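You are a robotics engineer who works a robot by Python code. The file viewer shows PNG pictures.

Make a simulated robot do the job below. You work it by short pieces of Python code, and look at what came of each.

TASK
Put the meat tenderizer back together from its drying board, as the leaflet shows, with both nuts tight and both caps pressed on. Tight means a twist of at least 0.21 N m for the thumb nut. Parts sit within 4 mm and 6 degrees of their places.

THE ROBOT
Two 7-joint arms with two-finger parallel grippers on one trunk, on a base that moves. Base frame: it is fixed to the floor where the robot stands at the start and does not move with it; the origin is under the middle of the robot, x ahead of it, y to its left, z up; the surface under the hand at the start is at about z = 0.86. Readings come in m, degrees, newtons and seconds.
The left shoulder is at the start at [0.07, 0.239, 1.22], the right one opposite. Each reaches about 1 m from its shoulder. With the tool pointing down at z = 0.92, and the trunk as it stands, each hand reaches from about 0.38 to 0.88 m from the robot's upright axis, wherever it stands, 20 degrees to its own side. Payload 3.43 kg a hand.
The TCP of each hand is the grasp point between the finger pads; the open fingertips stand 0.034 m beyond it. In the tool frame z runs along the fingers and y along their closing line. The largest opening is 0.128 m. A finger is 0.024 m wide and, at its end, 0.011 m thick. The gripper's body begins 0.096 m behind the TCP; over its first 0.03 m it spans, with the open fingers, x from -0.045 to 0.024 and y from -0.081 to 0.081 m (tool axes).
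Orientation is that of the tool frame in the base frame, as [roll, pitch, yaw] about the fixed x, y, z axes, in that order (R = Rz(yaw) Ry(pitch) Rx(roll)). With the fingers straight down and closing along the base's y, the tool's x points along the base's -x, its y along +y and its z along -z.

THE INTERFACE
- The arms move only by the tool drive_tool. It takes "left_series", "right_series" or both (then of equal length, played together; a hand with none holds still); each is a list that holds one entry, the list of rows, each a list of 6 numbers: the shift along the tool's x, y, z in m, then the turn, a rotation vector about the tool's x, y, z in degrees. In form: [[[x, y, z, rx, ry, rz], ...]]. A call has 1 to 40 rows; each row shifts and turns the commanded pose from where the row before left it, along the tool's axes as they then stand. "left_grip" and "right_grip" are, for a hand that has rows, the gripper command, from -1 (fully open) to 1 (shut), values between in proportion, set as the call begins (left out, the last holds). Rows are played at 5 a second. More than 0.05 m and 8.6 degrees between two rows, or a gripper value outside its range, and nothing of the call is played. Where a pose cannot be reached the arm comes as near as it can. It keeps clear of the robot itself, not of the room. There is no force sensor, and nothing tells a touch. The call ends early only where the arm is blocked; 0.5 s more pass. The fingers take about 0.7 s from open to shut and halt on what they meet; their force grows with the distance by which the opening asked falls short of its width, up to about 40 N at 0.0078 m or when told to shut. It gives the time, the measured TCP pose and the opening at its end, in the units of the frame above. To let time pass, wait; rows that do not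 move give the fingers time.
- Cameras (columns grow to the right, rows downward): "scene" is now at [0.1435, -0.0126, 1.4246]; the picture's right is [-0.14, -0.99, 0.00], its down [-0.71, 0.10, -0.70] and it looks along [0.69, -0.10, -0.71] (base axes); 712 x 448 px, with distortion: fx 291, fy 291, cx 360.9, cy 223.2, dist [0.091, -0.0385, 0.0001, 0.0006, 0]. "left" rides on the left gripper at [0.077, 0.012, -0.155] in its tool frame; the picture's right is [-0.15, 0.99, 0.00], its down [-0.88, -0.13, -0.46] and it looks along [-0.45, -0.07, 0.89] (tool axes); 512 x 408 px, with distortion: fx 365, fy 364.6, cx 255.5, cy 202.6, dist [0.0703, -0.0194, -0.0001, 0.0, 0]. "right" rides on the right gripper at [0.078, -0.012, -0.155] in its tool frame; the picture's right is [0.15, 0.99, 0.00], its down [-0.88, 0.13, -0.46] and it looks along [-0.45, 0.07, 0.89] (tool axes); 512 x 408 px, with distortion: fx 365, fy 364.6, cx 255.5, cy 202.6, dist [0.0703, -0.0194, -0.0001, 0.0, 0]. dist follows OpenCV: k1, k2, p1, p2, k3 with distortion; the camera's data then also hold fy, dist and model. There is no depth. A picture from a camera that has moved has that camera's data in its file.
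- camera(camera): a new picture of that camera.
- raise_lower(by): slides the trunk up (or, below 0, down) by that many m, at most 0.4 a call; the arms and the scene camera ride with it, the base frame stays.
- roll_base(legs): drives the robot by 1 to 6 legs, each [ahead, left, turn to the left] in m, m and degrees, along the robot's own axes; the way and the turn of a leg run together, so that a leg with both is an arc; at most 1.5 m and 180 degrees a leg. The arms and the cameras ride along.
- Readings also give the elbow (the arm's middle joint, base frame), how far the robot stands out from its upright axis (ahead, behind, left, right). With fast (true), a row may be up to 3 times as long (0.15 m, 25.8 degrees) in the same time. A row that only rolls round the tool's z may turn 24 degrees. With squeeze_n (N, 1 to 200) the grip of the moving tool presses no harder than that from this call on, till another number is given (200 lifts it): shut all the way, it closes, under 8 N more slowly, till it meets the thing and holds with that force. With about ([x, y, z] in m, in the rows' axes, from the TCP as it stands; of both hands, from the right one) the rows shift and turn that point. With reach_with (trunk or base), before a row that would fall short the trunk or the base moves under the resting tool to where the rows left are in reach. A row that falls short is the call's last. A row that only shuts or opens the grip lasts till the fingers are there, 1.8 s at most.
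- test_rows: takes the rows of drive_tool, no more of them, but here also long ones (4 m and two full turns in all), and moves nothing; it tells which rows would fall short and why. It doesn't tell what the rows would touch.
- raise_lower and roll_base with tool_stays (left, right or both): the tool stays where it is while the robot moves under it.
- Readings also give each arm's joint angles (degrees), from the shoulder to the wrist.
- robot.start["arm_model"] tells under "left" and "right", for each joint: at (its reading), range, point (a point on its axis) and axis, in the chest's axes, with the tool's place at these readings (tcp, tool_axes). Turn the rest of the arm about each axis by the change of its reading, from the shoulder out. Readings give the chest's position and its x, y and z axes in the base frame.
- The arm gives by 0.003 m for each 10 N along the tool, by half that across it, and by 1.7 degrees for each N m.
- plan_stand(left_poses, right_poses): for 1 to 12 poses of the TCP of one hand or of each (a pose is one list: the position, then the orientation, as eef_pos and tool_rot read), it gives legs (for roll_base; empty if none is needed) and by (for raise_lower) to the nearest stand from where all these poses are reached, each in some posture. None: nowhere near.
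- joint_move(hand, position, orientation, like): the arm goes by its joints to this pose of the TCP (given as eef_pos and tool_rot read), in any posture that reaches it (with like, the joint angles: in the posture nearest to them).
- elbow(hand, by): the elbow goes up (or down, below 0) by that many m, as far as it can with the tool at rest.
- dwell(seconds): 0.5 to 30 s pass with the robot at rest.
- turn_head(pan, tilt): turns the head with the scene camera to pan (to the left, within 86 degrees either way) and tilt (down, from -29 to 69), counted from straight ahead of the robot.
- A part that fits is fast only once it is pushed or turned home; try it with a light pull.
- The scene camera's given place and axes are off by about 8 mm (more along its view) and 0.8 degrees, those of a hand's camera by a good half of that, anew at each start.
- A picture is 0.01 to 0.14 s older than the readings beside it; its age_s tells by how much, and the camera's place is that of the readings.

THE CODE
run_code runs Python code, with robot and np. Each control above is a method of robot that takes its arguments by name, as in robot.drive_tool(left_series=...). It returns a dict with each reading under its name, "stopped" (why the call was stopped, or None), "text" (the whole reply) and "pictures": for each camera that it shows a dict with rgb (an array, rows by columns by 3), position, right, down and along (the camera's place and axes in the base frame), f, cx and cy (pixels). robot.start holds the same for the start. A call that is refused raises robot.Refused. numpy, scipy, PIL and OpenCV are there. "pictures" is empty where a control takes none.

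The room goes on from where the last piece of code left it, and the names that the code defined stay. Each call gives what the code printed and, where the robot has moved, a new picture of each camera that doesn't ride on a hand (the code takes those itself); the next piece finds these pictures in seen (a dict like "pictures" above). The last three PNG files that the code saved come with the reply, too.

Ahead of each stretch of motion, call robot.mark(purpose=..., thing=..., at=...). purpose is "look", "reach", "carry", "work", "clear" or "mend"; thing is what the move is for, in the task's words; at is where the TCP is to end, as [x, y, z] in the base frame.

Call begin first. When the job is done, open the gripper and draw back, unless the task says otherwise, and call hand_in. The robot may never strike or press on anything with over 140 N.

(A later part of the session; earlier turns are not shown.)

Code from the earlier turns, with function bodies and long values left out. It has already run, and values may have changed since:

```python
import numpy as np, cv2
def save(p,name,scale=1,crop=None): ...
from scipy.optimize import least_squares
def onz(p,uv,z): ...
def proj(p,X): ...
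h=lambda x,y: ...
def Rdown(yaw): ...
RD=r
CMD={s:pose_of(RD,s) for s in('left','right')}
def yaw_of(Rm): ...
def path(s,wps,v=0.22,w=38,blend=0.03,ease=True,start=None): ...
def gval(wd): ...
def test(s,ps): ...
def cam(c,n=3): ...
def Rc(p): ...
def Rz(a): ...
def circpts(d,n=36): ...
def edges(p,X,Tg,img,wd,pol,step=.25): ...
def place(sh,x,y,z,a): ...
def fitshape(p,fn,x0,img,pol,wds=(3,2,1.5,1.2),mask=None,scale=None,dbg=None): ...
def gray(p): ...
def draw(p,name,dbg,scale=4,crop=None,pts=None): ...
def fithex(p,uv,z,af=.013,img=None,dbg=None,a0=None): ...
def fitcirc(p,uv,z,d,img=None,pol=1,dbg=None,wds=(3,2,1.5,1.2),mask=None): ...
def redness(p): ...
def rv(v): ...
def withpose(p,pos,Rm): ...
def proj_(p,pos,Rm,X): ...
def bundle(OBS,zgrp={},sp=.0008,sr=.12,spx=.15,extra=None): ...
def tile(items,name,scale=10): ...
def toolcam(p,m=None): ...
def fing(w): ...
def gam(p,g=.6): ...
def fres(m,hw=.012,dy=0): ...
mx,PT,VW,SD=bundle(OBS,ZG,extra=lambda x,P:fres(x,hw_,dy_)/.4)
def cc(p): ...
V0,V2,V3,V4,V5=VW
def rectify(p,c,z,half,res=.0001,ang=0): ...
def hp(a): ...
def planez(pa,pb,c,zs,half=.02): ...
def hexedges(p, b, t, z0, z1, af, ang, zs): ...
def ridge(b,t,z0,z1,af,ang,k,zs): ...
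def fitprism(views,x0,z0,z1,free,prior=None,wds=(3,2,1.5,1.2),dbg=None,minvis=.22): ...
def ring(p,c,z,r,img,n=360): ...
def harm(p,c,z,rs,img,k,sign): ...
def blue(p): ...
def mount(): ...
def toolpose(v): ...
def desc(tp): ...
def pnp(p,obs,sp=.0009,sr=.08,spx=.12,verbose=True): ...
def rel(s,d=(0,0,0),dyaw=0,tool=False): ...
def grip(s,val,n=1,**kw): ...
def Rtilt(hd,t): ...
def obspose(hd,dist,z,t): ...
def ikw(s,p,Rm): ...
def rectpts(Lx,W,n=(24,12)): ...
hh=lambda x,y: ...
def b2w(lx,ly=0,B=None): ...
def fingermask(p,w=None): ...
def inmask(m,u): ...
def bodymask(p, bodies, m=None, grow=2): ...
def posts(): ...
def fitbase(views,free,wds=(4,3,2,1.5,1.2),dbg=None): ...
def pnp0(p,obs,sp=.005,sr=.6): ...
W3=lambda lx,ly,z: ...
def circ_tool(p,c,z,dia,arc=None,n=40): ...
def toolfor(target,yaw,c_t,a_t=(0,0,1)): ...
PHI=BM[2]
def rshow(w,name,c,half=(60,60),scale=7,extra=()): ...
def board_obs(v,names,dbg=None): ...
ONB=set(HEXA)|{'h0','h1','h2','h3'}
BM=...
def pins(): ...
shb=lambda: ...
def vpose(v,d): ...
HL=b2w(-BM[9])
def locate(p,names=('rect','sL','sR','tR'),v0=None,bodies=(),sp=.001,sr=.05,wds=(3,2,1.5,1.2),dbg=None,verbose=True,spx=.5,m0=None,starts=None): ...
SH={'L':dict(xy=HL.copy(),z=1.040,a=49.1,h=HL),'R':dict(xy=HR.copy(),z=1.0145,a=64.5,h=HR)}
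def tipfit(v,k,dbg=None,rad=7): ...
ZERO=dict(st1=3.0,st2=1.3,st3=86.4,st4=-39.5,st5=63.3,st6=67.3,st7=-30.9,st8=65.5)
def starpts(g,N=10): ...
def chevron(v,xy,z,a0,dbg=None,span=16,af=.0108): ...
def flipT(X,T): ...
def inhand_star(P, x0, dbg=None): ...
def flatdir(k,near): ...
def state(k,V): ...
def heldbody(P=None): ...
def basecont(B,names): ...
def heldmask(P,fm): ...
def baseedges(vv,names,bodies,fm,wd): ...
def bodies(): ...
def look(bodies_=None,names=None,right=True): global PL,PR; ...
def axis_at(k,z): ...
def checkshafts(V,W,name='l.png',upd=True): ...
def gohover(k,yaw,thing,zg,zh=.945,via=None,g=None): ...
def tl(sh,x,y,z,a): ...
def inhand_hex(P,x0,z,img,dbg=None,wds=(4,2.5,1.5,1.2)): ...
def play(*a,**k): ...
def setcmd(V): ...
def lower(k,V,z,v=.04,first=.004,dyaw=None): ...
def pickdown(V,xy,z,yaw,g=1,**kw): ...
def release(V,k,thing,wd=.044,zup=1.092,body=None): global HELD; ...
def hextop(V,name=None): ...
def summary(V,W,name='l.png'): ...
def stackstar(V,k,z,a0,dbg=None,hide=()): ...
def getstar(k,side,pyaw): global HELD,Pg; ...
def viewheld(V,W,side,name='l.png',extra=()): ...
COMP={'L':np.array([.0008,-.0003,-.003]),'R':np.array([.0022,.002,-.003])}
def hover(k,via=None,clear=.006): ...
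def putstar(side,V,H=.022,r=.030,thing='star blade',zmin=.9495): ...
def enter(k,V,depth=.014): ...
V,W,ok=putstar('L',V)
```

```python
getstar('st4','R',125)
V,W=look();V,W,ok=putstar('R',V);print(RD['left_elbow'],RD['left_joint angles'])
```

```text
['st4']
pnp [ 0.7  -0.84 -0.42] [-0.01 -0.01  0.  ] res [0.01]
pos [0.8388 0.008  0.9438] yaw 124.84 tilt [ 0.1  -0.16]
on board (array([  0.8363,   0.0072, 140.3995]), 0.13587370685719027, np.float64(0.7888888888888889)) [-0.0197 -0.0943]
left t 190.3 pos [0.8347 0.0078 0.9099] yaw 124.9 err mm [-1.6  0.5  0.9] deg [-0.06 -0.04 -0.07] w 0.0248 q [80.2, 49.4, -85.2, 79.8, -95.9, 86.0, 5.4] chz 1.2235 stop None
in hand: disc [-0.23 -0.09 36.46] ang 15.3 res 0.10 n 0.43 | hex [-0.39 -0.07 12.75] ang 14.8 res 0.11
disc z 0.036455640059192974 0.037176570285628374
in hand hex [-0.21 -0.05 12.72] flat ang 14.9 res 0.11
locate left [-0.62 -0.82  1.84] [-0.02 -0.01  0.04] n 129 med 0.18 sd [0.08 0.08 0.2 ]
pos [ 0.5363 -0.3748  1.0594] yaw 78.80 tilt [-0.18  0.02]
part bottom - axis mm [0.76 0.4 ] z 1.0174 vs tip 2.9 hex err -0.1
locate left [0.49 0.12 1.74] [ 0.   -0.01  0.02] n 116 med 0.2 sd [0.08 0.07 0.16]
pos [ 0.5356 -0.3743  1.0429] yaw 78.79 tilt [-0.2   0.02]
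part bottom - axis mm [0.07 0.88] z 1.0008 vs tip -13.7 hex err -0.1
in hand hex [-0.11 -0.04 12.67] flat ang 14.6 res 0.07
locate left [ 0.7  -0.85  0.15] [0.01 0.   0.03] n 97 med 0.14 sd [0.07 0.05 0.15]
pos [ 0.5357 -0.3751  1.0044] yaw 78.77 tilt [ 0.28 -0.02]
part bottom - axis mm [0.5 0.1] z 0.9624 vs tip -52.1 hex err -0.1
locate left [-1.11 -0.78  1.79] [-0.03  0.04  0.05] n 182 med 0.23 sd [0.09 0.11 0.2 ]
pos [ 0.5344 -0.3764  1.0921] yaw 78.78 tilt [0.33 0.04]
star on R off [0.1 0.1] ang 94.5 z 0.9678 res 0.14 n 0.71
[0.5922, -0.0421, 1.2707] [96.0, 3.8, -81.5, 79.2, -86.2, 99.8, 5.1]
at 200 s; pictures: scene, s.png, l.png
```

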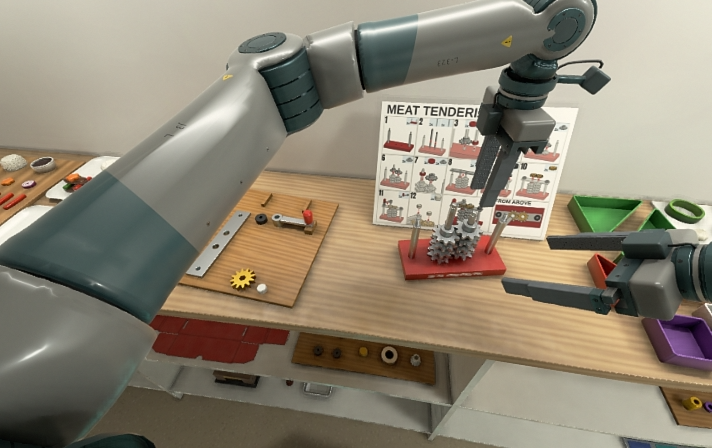

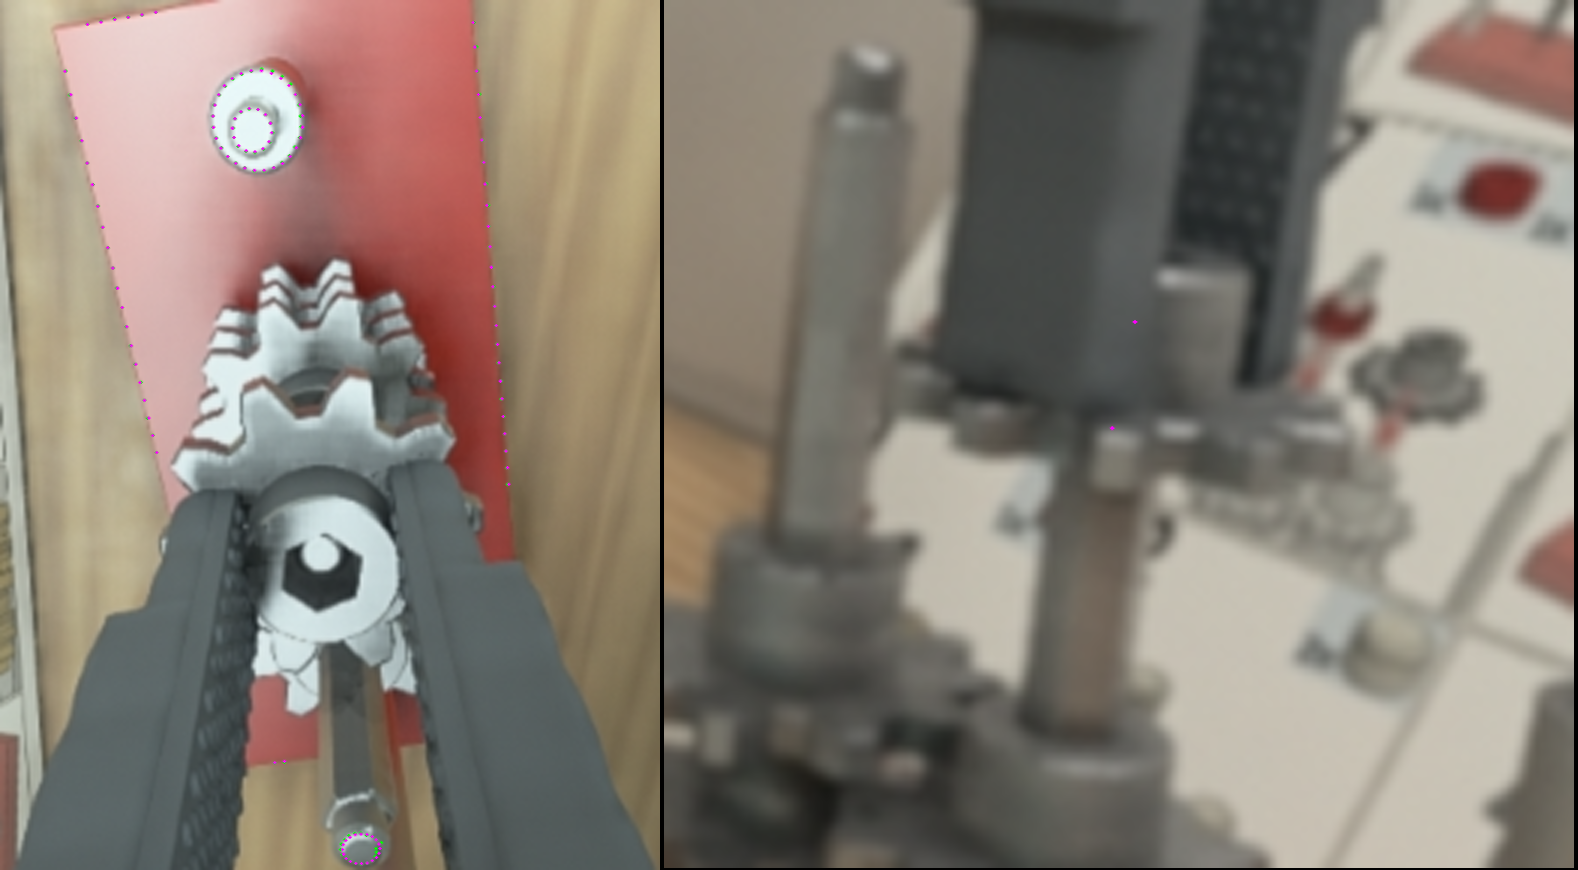

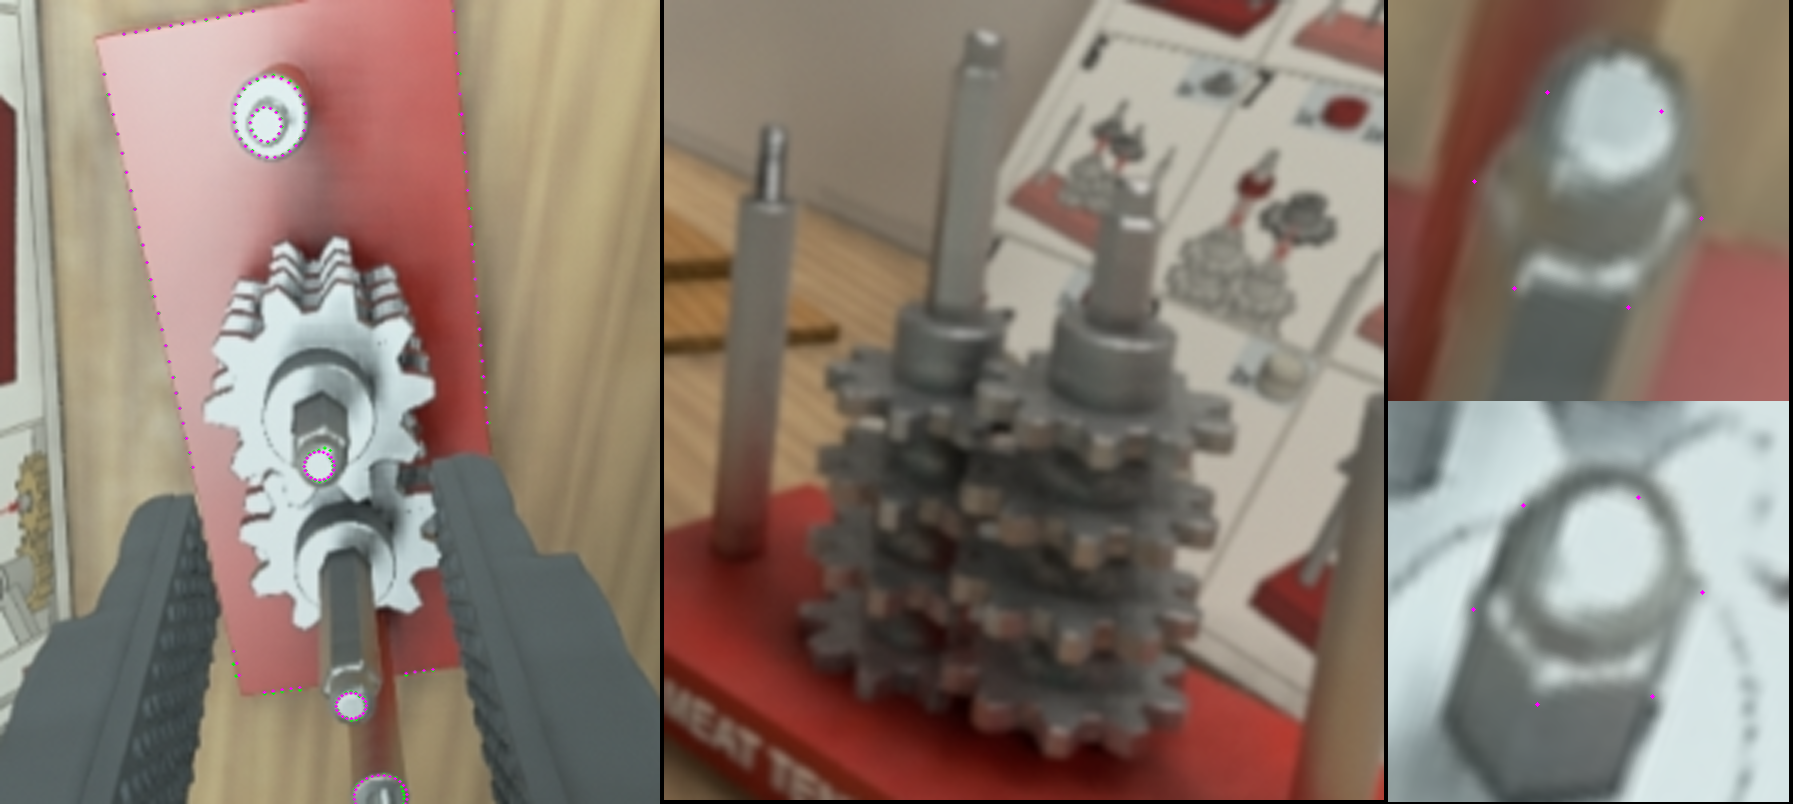

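```python
k='sp1';Vh=gohover(k,55,'red spacer',.9035);draw(Vh,'r.png',Vh['dbg'],2)
pickdown(Vh,PT[k][:2],.9035,55);ONB.discard(k);assert .023<RD['left_gripper_width']<.028
Pg=cam('left');d=[];xh=inhand_hex(Pg,[0,0,6],.026,redness(Pg),d)
HELD=dict(c=np.array([xh[0],xh[1],.0368]),a=xh[3]-30,r=.014,h=.011,H=.011)
robot.mark(purpose='carry',thing='red spacer',at=[float(HL[0]),float(HL[1]),1.01])
hover('L',via=[rel('left',(0,0,.055))])
V,W=look();V,W,ok=putstar('L',V,H=.011,r=.015,thing='red spacer')
```

```text
['sp1']
pnp [ 0.07 -1.35 -0.34] [-0.01 -0.    0.  ] res [0.01]
pos [0.8986 0.2553 0.9452] yaw 55.19 tilt [-0.12  0.21]
left t 208.0 pos [0.8954 0.2538 0.9046] yaw 55.2 err mm [-1.2  1.   1.1] deg [0.07 0.14 0.15] w 0.0257 q [77.2, 65.7, -83.1, 66.8, -93.0, 83.5, -93.7] chz 1.2244 stop None
in hand hex [-0.09 -0.14 13.1 ] flat ang 6.7 res 0.24
locate left [-1.31 -0.22  0.84] [-0.02  0.01  0.02] n 91 med 0.3 sd [0.13 0.15 0.36]
pos [ 0.5433 -0.3299  1.0788] yaw 73.52 tilt [ 0.14 -0.11]
part bottom - axis mm [-0.3   0.57] z 1.0420 vs tip 2.0 hex err -0.2
locate left [ 0.22 -0.19 -0.06] [-0.01  0.02 -0.  ] n 88 med 0.18 sd [0.11 0.13 0.29]
pos [ 0.543  -0.3313  1.0636] yaw 73.60 tilt [ 0.16 -0.13]
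part bottom - axis mm [-0.53 -0.8 ] z 1.0268 vs tip -13.2 hex err -0.2
locate left [ 0.02 -0.15  1.11] [-0.02 -0.02  0.01] n 83 med 0.24 sd [0.08 0.12 0.24]
pos [ 0.544  -0.3296  1.0105] yaw 73.61 tilt [ 0.1  -0.17]
part bottom - axis mm [0.37 0.9 ] z 0.9737 vs tip -66.3 hex err -0.1
locate left [0.48 0.33 0.89] [-0.01 -0.02  0.01] n 135 med 0.25 sd [0.11 0.14 0.35]
pos [ 0.5436 -0.3301  1.092 ] yaw 73.56 tilt [ 0.08 -0.09]
at 218 s; pictures: scene, r.png, s.png, l.png
```

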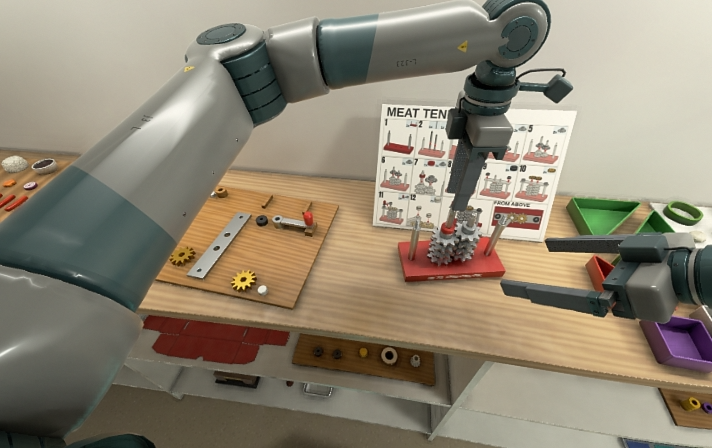

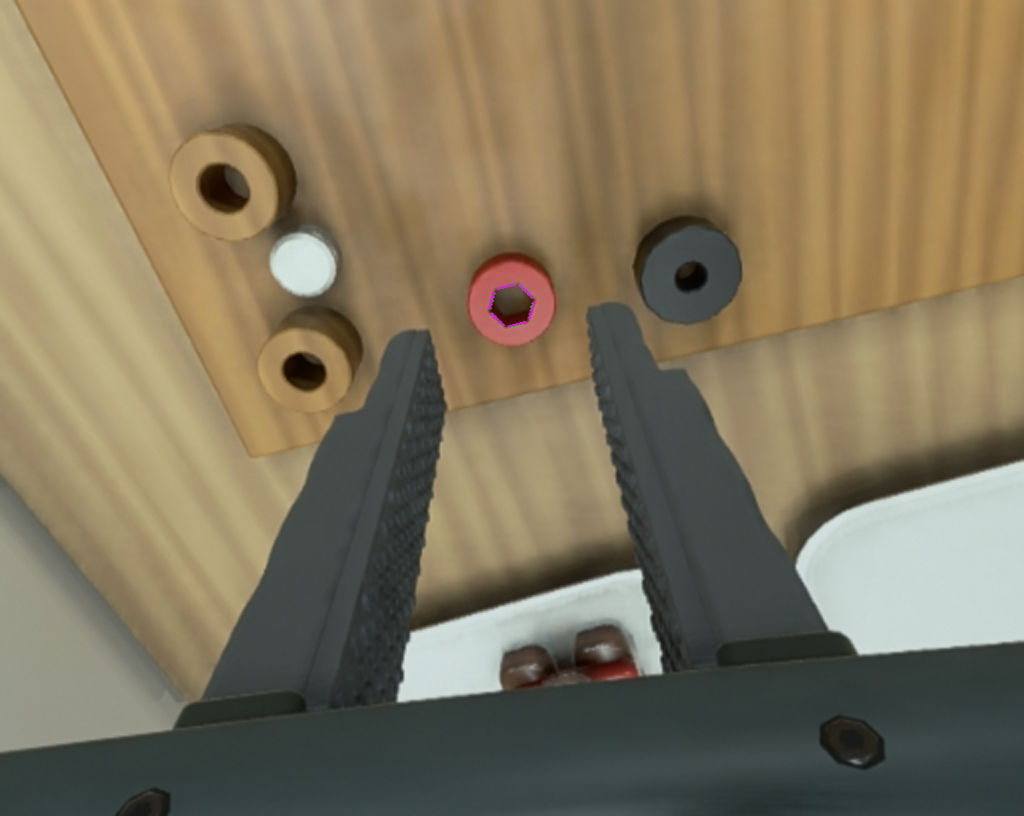

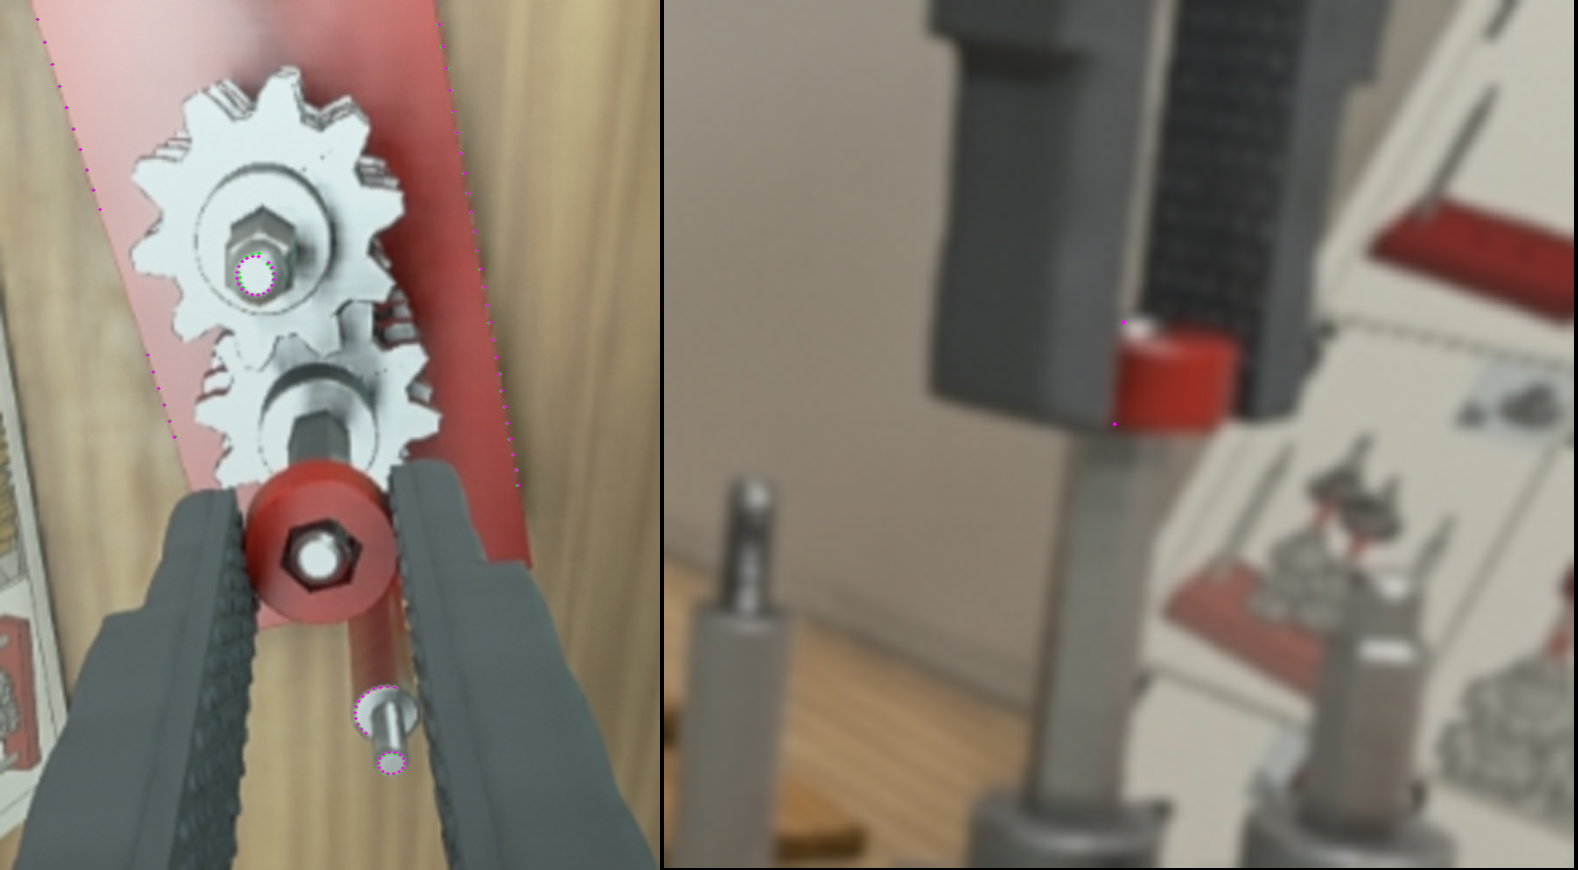

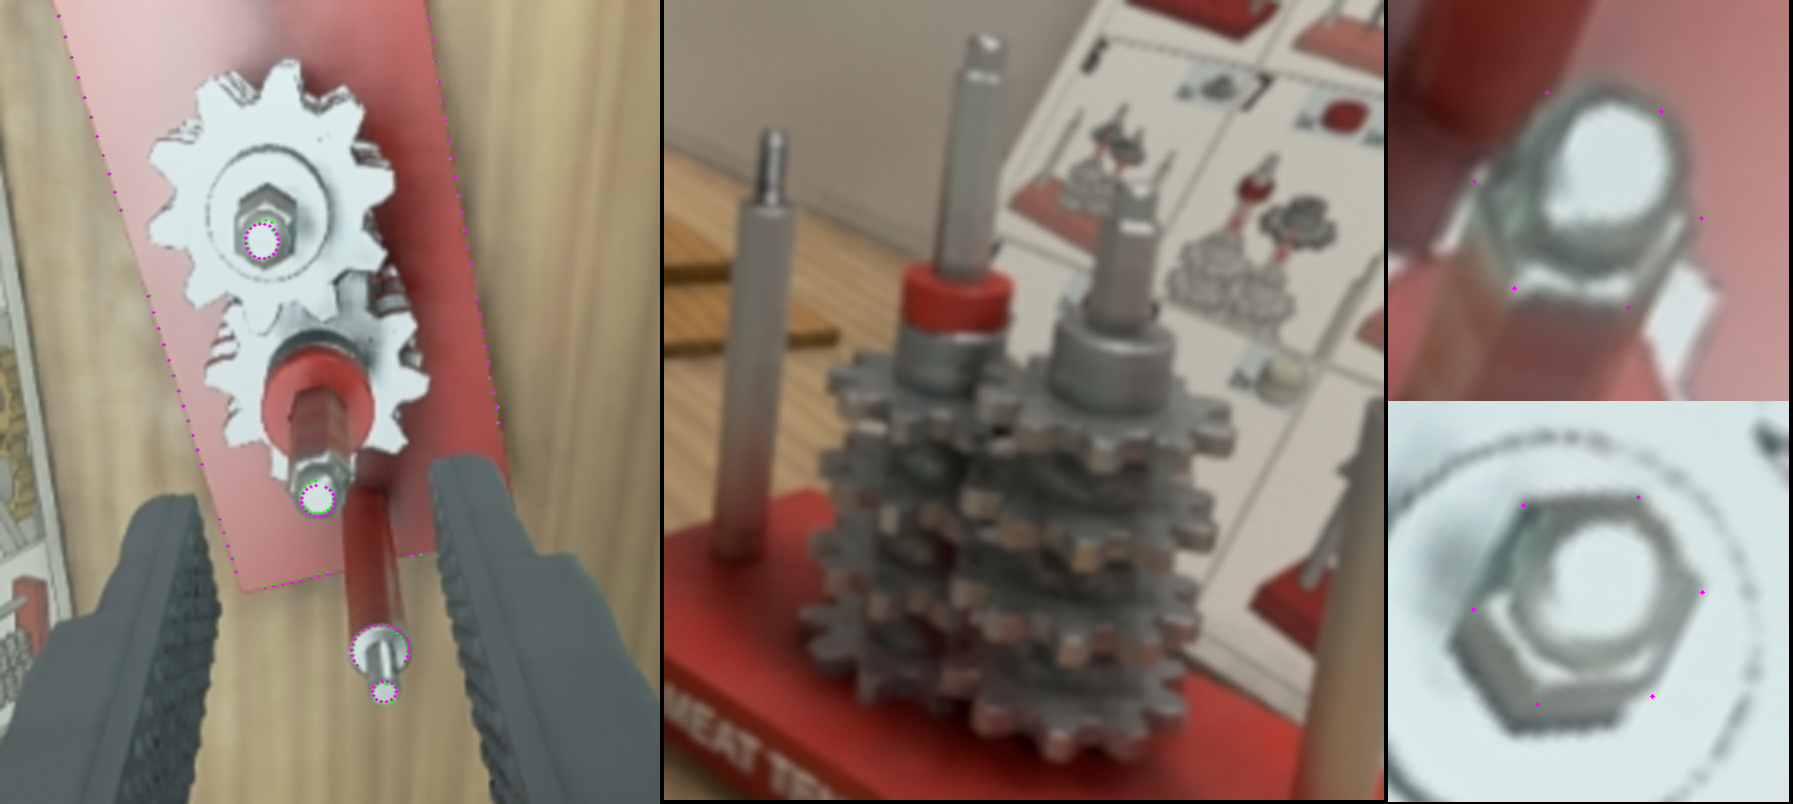

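```python
Vlast=V
for k in 'LR': print(k,tipfit(V,k))
PT['br']=np.mean([PT['h%d'%i] for i in range(4)],0);dB_=PT['h0']-PT['h3'];aB=np.degrees(np.arctan2(dB_[1],dB_[0]));print(PT['br'],aB)
Vh=gohover('br',aB,'bridge plate',.9025,g=gval(.056));draw(Vh,'l.png',Vh['dbg'],2)
```

```text
L (array([ 0.5439, -0.3311,  0.0066]), 0.09476834477011396, array([255.4525, 165.2962]))
R (array([ 0.5356, -0.3747,  0.0065]), 0.22370895807622604, array([236.9294,  79.8425]))
[0.7328 0.1627 0.8749] 151.24078093725691
['h2', 'h0', 'h1']
pnp [ 0.29  0.59 -1.12] [ 0.   -0.01 -0.02] res [0.06 0.03 0.08]
pos [0.7339 0.1645 0.9431] yaw 151.25 tilt [-0.09  0.07]
at 223 s; pictures: scene, l.png
```

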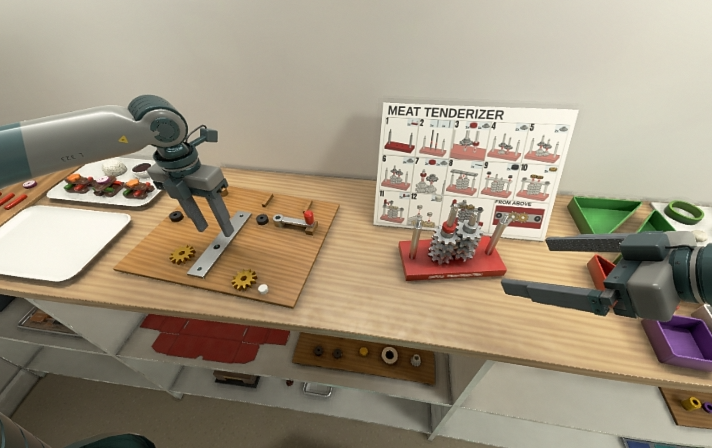

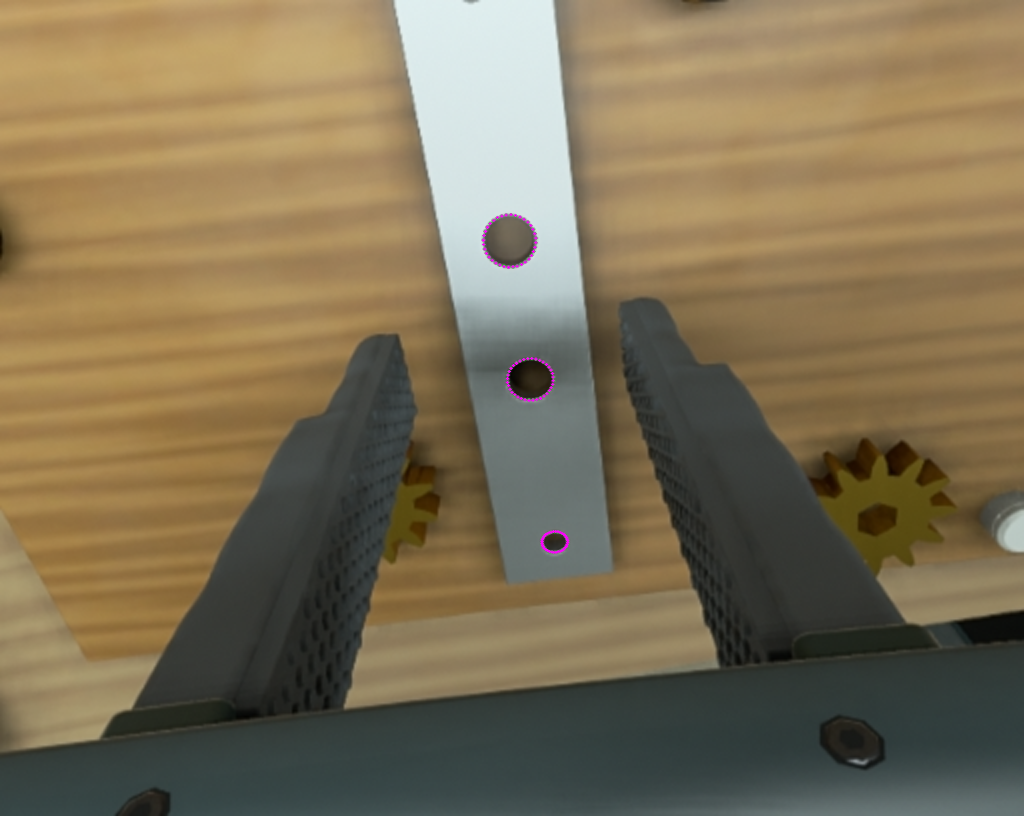

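```python
pickdown(Vh,PT['br'][:2],.902,aB)
Pg=cam('left');Vg=pnp(Pg,board_obs(cc(Pg),{'h0','h1','h2','g1','g2'}));print(desc(toolpose(Vg)))
ONB-={'h0','h1','h2','h3'}
def bridge_t(x):
    # x: cx,cy,ztop,ang,pitch,width ; tool frame
    P=[];T=[]
    for s,dia in((-.0226,.0155),(.0226,.0155),(.0884,.0098)):
        a,b=circpts(dia,28);P.append(a+[s,0]);T.append(b)
    t=np.linspace(-.075,.095,24)
    P+=[np.c_[t,0*t+x[5]/2],np.c_[t,0*t-x[5]/2]];T+=[np.tile([1.,0],(24,1)),np.tile([-1.,0],(24,1))]
    P=np.vstack(P);X,Tg=tl((P,np.vstack(T)),x[0],x[1],x[2],x[3]);X[:,2]-=P[:,0]*np.radians(x[4]);return X,Tg
def inhand_bridge(P,x0,dbg=None):
    t=toolcam(P);fm=fingermask(P)
    r=fitshape(t,bridge_t,x0,blue(P),1,mask=lambda X,e:~inmask(fm,e),dbg=dbg,scale=[1e-3,1e-3,1e-3,1,1,1e-3],wds=(4,2.5,1.5,1.2));x=r[0]
    print('bridge in hand',(x[:3]*1e3).round(2),'ang %.2f pitch %.2f w %.1f res %.2f n %.2f'%(x[3],x[4],x[5]*1e3,r[1],r[2]));return x
xb0=inhand_bridge(Pg,[0,0,.028,0,0,.038])
robot.mark(purpose='carry',thing='bridge plate',at=[float(BM[0]),float(BM[1]),1.022])
play(left=path('left',[rel('left',(0,0,.05))],v=.1))
P=cam('left');d=[];xb=inhand_bridge(P,xb0,d);tile([(Pg,[],(150,0,370,350)),(P,d,(150,0,370,350))],'l.png',3)
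```

```text
left t 225.2 pos [0.7318 0.1627 0.9037] yaw 151.4 err mm [-1.   0.   1.7] deg [ 0.02 -0.01  0.14] w 0.0392 q [78.9, 73.9, -89.4, 107.6, -96.2, 81.4, 35.7] chz 1.2241 stop None
pnp [ 0.01 -0.52 -0.5 ] [ 0.01  0.01 -0.05] res [0.05 0.12 0.05]
pos [0.7327 0.1627 0.9035] yaw 151.35 tilt [-0.05  0.07]
bridge in hand [-0.5  -0.11 30.55] ang -0.03 pitch 0.53 w 40.1 res 0.11 n 0.89
left t 226.5 pos [0.7317 0.1622 0.9534] yaw 151.4 err mm [-1.1 -0.5  1.4] deg [0.2  0.12 0.11] w 0.0392 q [82.5, 74.7, -86.3, 108.8, -93.2, 87.4, 35.7] chz 1.2253 stop None
bridge in hand [-0.05  0.01 29.27] ang -0.04 pitch -0.07 w 39.6 res 0.13 n 0.87
at 226 s; pictures: scene, l.png
```

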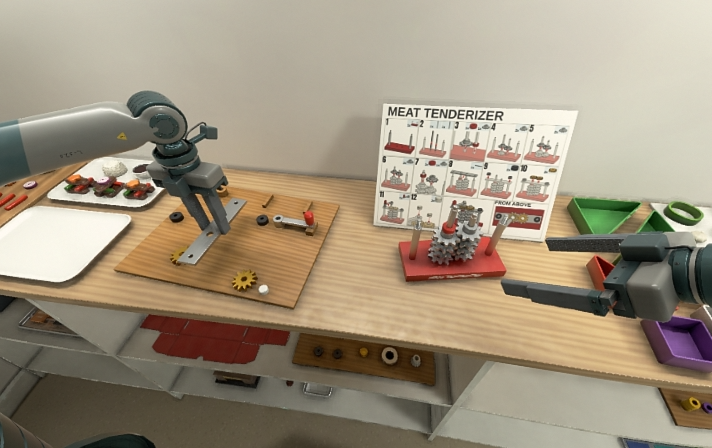

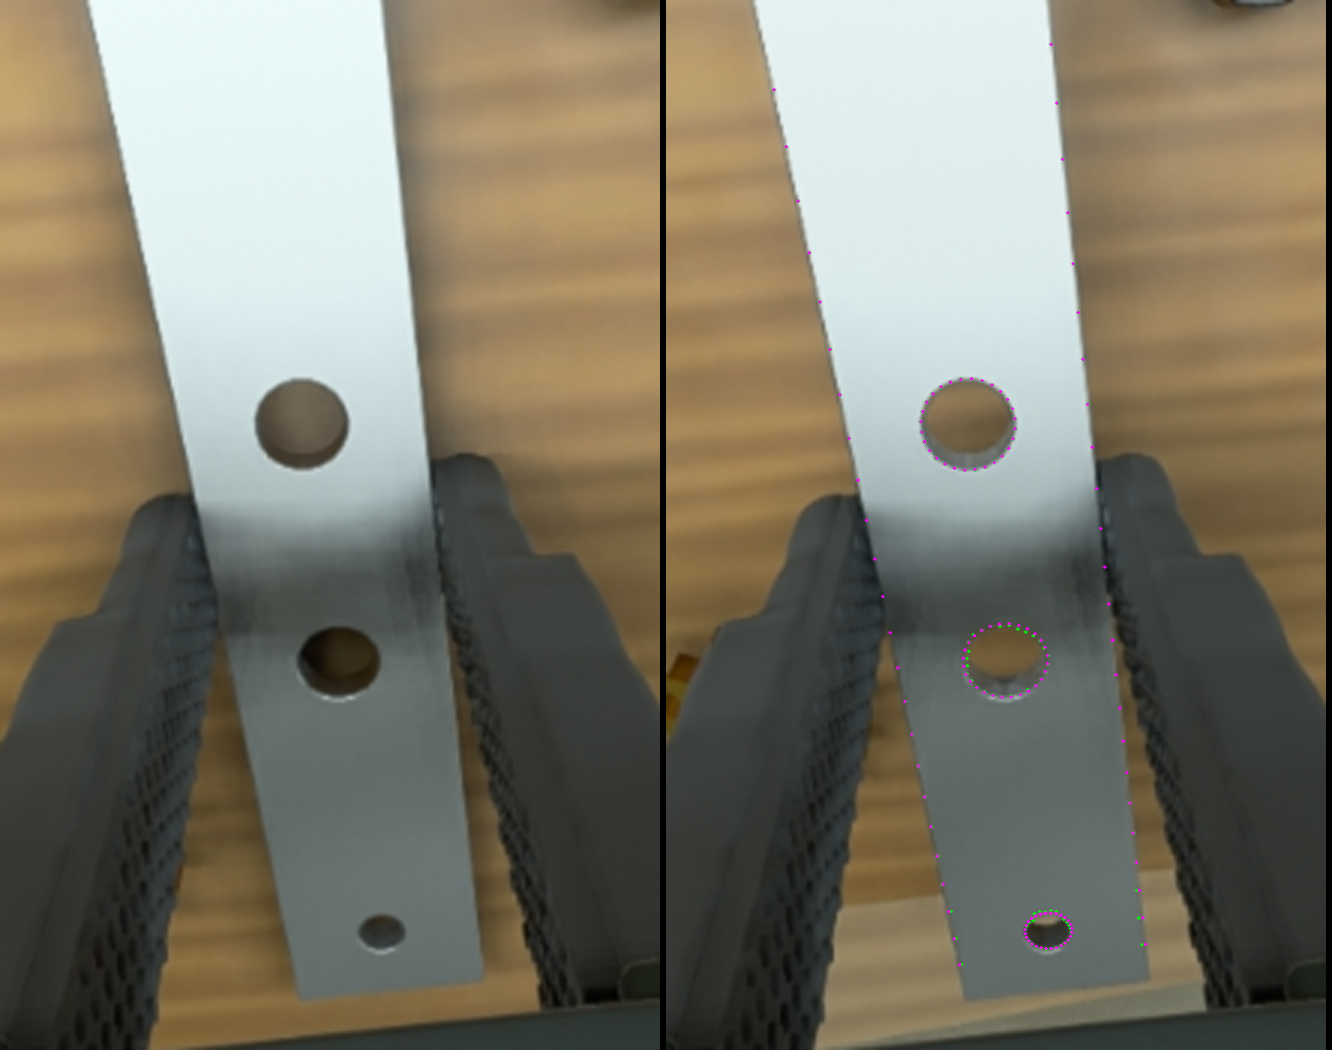

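```python
HELD=dict(c=np.array([.0001,0,.0365]),a=0.0,r=.001,h=.001,H=.001,bridge=True)
_hm=heldmask
def heldmask(P,fm):
    if not HELD.get('bridge'): return _hm(P,fm)
    m=fm.astype(np.uint8);X=[[x,y,z] for x in(-.102,.102) for y in(-.02,.02) for z in(.0286,.0365)]
    mm=np.zeros_like(m);cv2.fillConvexPoly(mm,cv2.convexHull(proj(toolcam(P),X).astype(np.int32)),1);return (m|cv2.dilate(mm,np.ones((5,5),np.uint8)))>0
yB=PHI+180;g=np.r_[BM[:2],1.040+.007+.0365]+[.0015,.0005,-.002]
pl=path('left',[([.69,.08,1.05],135),([.585,-.12,1.10],95),(np.r_[g[:2]+[.006,.04],1.098],yB),(np.r_[g[:2],1.095],yB),(g,yB)],v=[.18,.2,.2,.12,.05]);test('left',pl)
play(left=pl)
V,W=look(names=('rect',));d=[];xb=inhand_bridge(PL,xb,d)
def bstate(V):
    tp,tR=toolpose(V);Xb=tp+tR@HELD['c'];ax=-tR[:,0];e=Rz(PHI)[:2,:2].T@(Xb[:2]-BM[:2])
    print('bridge centre along/across mm',(e*1e3).round(2),'z %.4f yaw err %.2f pitch %.2f'%(Xb[2],yaw_of(tR)-yB,np.degrees(ax[2])));return Xb
Xb=bstate(V);tp,tR=toolpose(V)
cor=[tp+tR@[x,y,z] for x in(-.102,.102) for y in(-.02,.02) for z in(.0286,.0365)]
draw(V,'l.png',V['dbg']+d,3,(100,0,420,360));rshow(W,'r.png',Xb-[0,0,.02],(150,90),5,[(proj(W,cor),None)])
```

```text
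every row is in reach
left t 231.6 pos [ 0.5395 -0.3517  1.0821] yaw 79.2 err mm [-1.7  0.7  0.6] deg [ 0.22  0.06 -0.2 ] w 0.0392 q [95.2, 7.2, -82.7, 83.9, -85.7, 98.5, 6.8] chz 1.2255 stop None
locate left [-0.45  0.09  0.05] [0.   0.   0.01] n 23 med 0.19 sd [0.29 0.98 0.99]
pos [ 0.5391 -0.3548  1.0823] yaw 79.16 tilt [-0.1   0.23]
bridge in hand [ 0.53 -0.08 27.79] ang -0.20 pitch -0.66 w 38.9 res 0.14 n 0.88
bridge centre along/across mm [ 1.92 -0.31] z 1.0458 yaw err -0.24 pitch 0.20
at 232 s; pictures: scene, l.png, r.png
```

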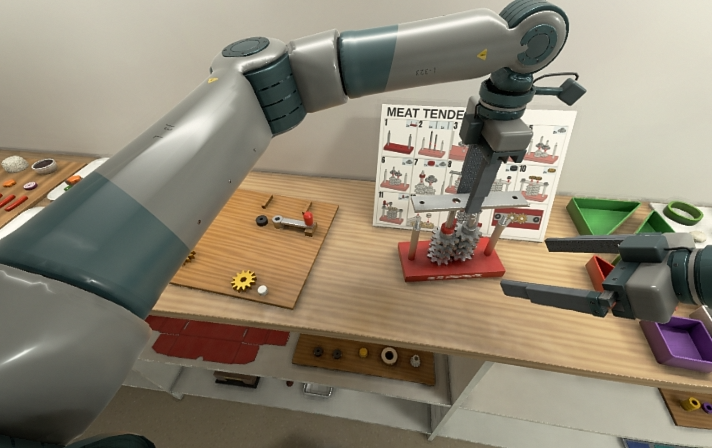

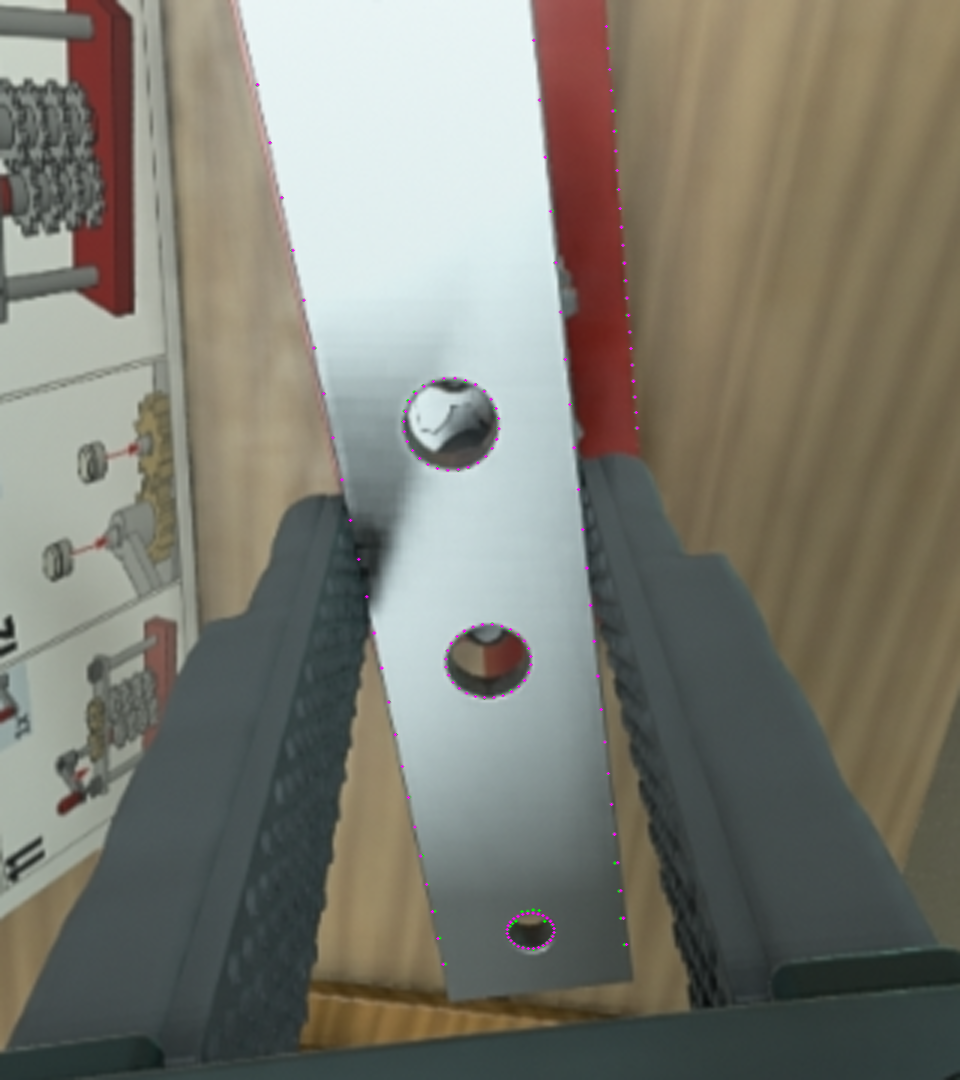

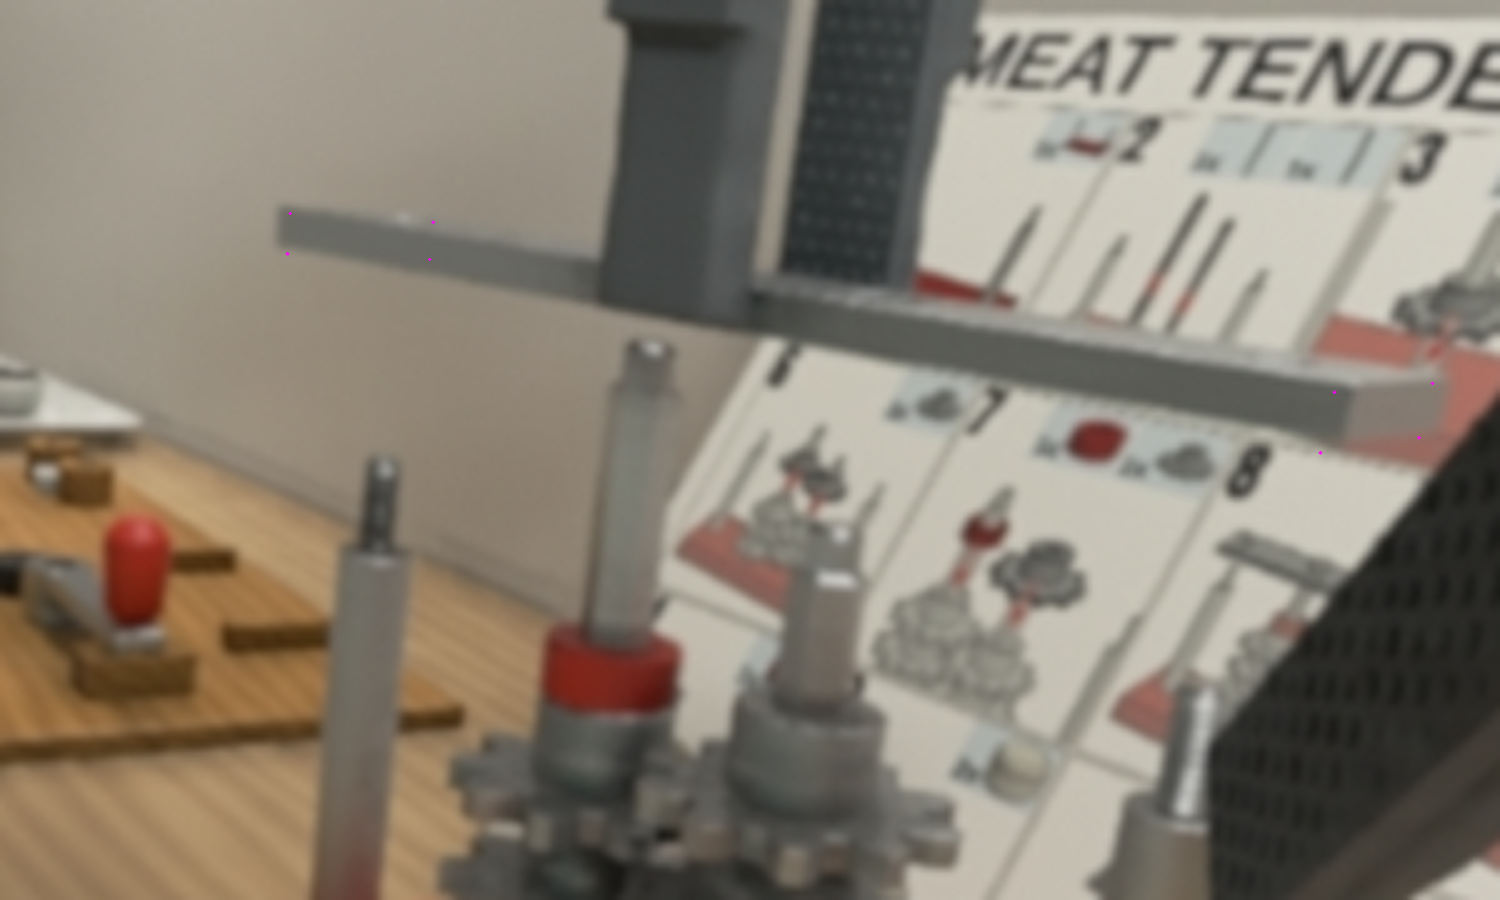

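```python
cs=np.array([onz(V3,h(*q),.8749) for q in[(843,61),(906,97),(627,405),(683,429)]]);ub=dB_/np.linalg.norm(dB_);al=(cs-PT['br'])@ub;print(al);HLEN=np.abs(al).mean()
def unzoom(w,c,half,scale,xy):
    u=proj(w,c);x0,y0=max(0,int(u[0]-half[0])),max(0,int(u[1]-half[1]));x1,y1=min(512,int(u[0]+half[0])),min(408,int(u[1]+half[1]))
    return np.array([x1-xy[0]/scale-.5,y1-xy[1]/scale-.5])
ob=[((-1,1,.0286),(279,206)),((-1,1,.0365),(276,245)),((1,1,.0286),(1352,384)),((1,1,.0365),(1340,443)),((1,-1,.0286),(1447,375))]
U=np.array([unzoom(W,Xb-[0,0,.02],(150,90),5,o[1]) for o in ob]);axb=np.r_[Rz(PHI)[:2,0],0]
def f(y): return (proj(W,[tp+y[0]*axb+[0,0,y[1]]+tR@[o[0][0]*y[2],o[0][1]*.02,o[0][2]] for o in ob])-U).ravel()
s=least_squares(f,[0,0,HLEN],x_scale=1e-3);print(HLEN,s.x*1e3,s.fun.round(1))
print('tips in right cam',[proj(W,X)-unzoom(W,Xb-[0,0,.02],(150,90),5,q) for X,q in((np.r_[SH['L']['xy'],1.040],(650,346)),(W3(-BM[6],0,BM[8]),(383,460)),(W3(BM[6],0,BM[8]),(1198,690)))])
u=proj(V,np.r_[SH['L']['xy'],1.040]);draw(V,'l.png',[(proj(V,place(circpts(.0064,20),*SH['L']['tip'],1.040,0)[0]),None),(proj(V,place(circpts(.011,30),*SH['L']['xy'],1.038,0)[0]),None)],16,(u[0]-25,u[1]-20,u[0]+25,u[1]+28))
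```

```text
[ 0.105   0.1047 -0.1042 -0.1041]
0.1045212568691664 [ -0.8362   1.4347 104.6938] [-0.   0.4 -0.1  0.1 -0.   0.1  0.5 -0.4 -0.4 -0.1]
tips in right cam [array([0.3017, 0.2376]), array([-0.3378,  0.5613]), array([-1.4576,  1.0302])]
at 232 s; pictures: l.png
```

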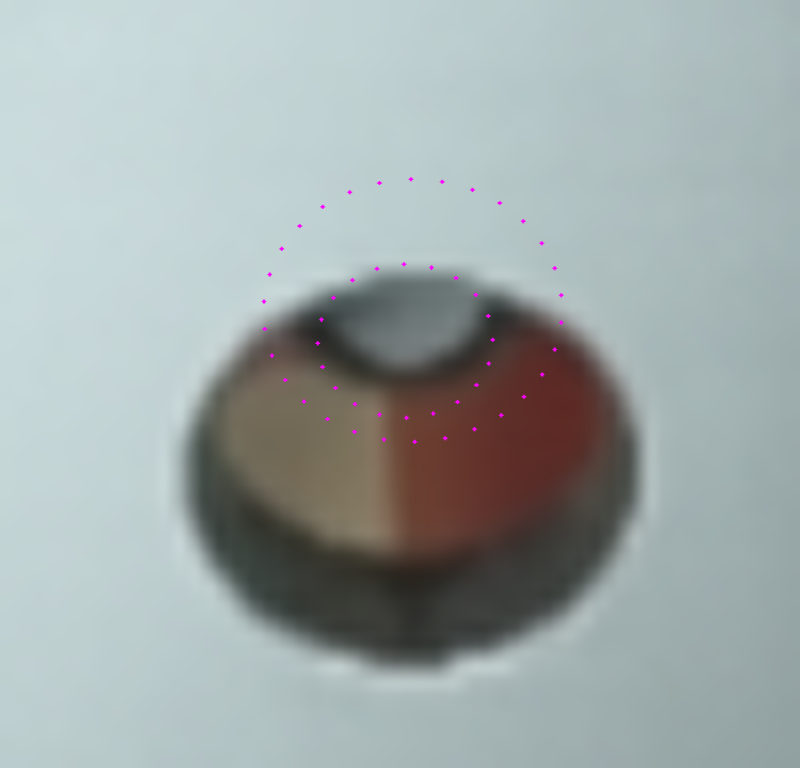

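```python
def bmove(along,across,dz,dyaw=0,v=.03,first=.003):
    d=Rz(PHI)[:2,:2]@[along,across]
    play(left=path('left',[rel('left',np.r_[d,max(dz/2,-first)],dyaw),rel('left',np.r_[d,dz],dyaw)],v=[.015,v]))
CMD['left']=(tp-.0011*axb+[0,0,.0014],CMD['left'][1])
bmove(-.0008,.0003,1.0175-1.0472,.3)
def bcheck():
    global V,W,Xb,tp,tR
    V,W=look(names=('rect',));Xb=bstate(V);tp,tR=toolpose(V);t=toolcam(PL)
    a=draw(V,None,V['dbg'],4,(190,100,330,340));b=rshow(W,None,Xb,(150,70),4)
    save(a,'l.png');save(b,'r.png')
bcheck()
```

```text
left t 233.5 pos [ 0.5401 -0.3522  1.0522] yaw 79.8 err mm [ 0.3  0.8 -1.8] deg [0.28 0.13 0.15] w 0.0392 q [93.0, 7.5, -84.1, 84.7, -87.6, 96.7, 7.5] chz 1.2255 stop None
locate left [-0.41  0.08  0.52] [0.   0.   0.01] n 42 med 0.14 sd [0.25 0.98 0.43]
pos [ 0.5401 -0.3539  1.0533] yaw 79.78 tilt [-0.13  0.31]
bridge centre along/across mm [0.8  0.46] z 1.0168 yaw err 0.37 pitch 0.28
at 233 s; pictures: scene, l.png, r.png
```

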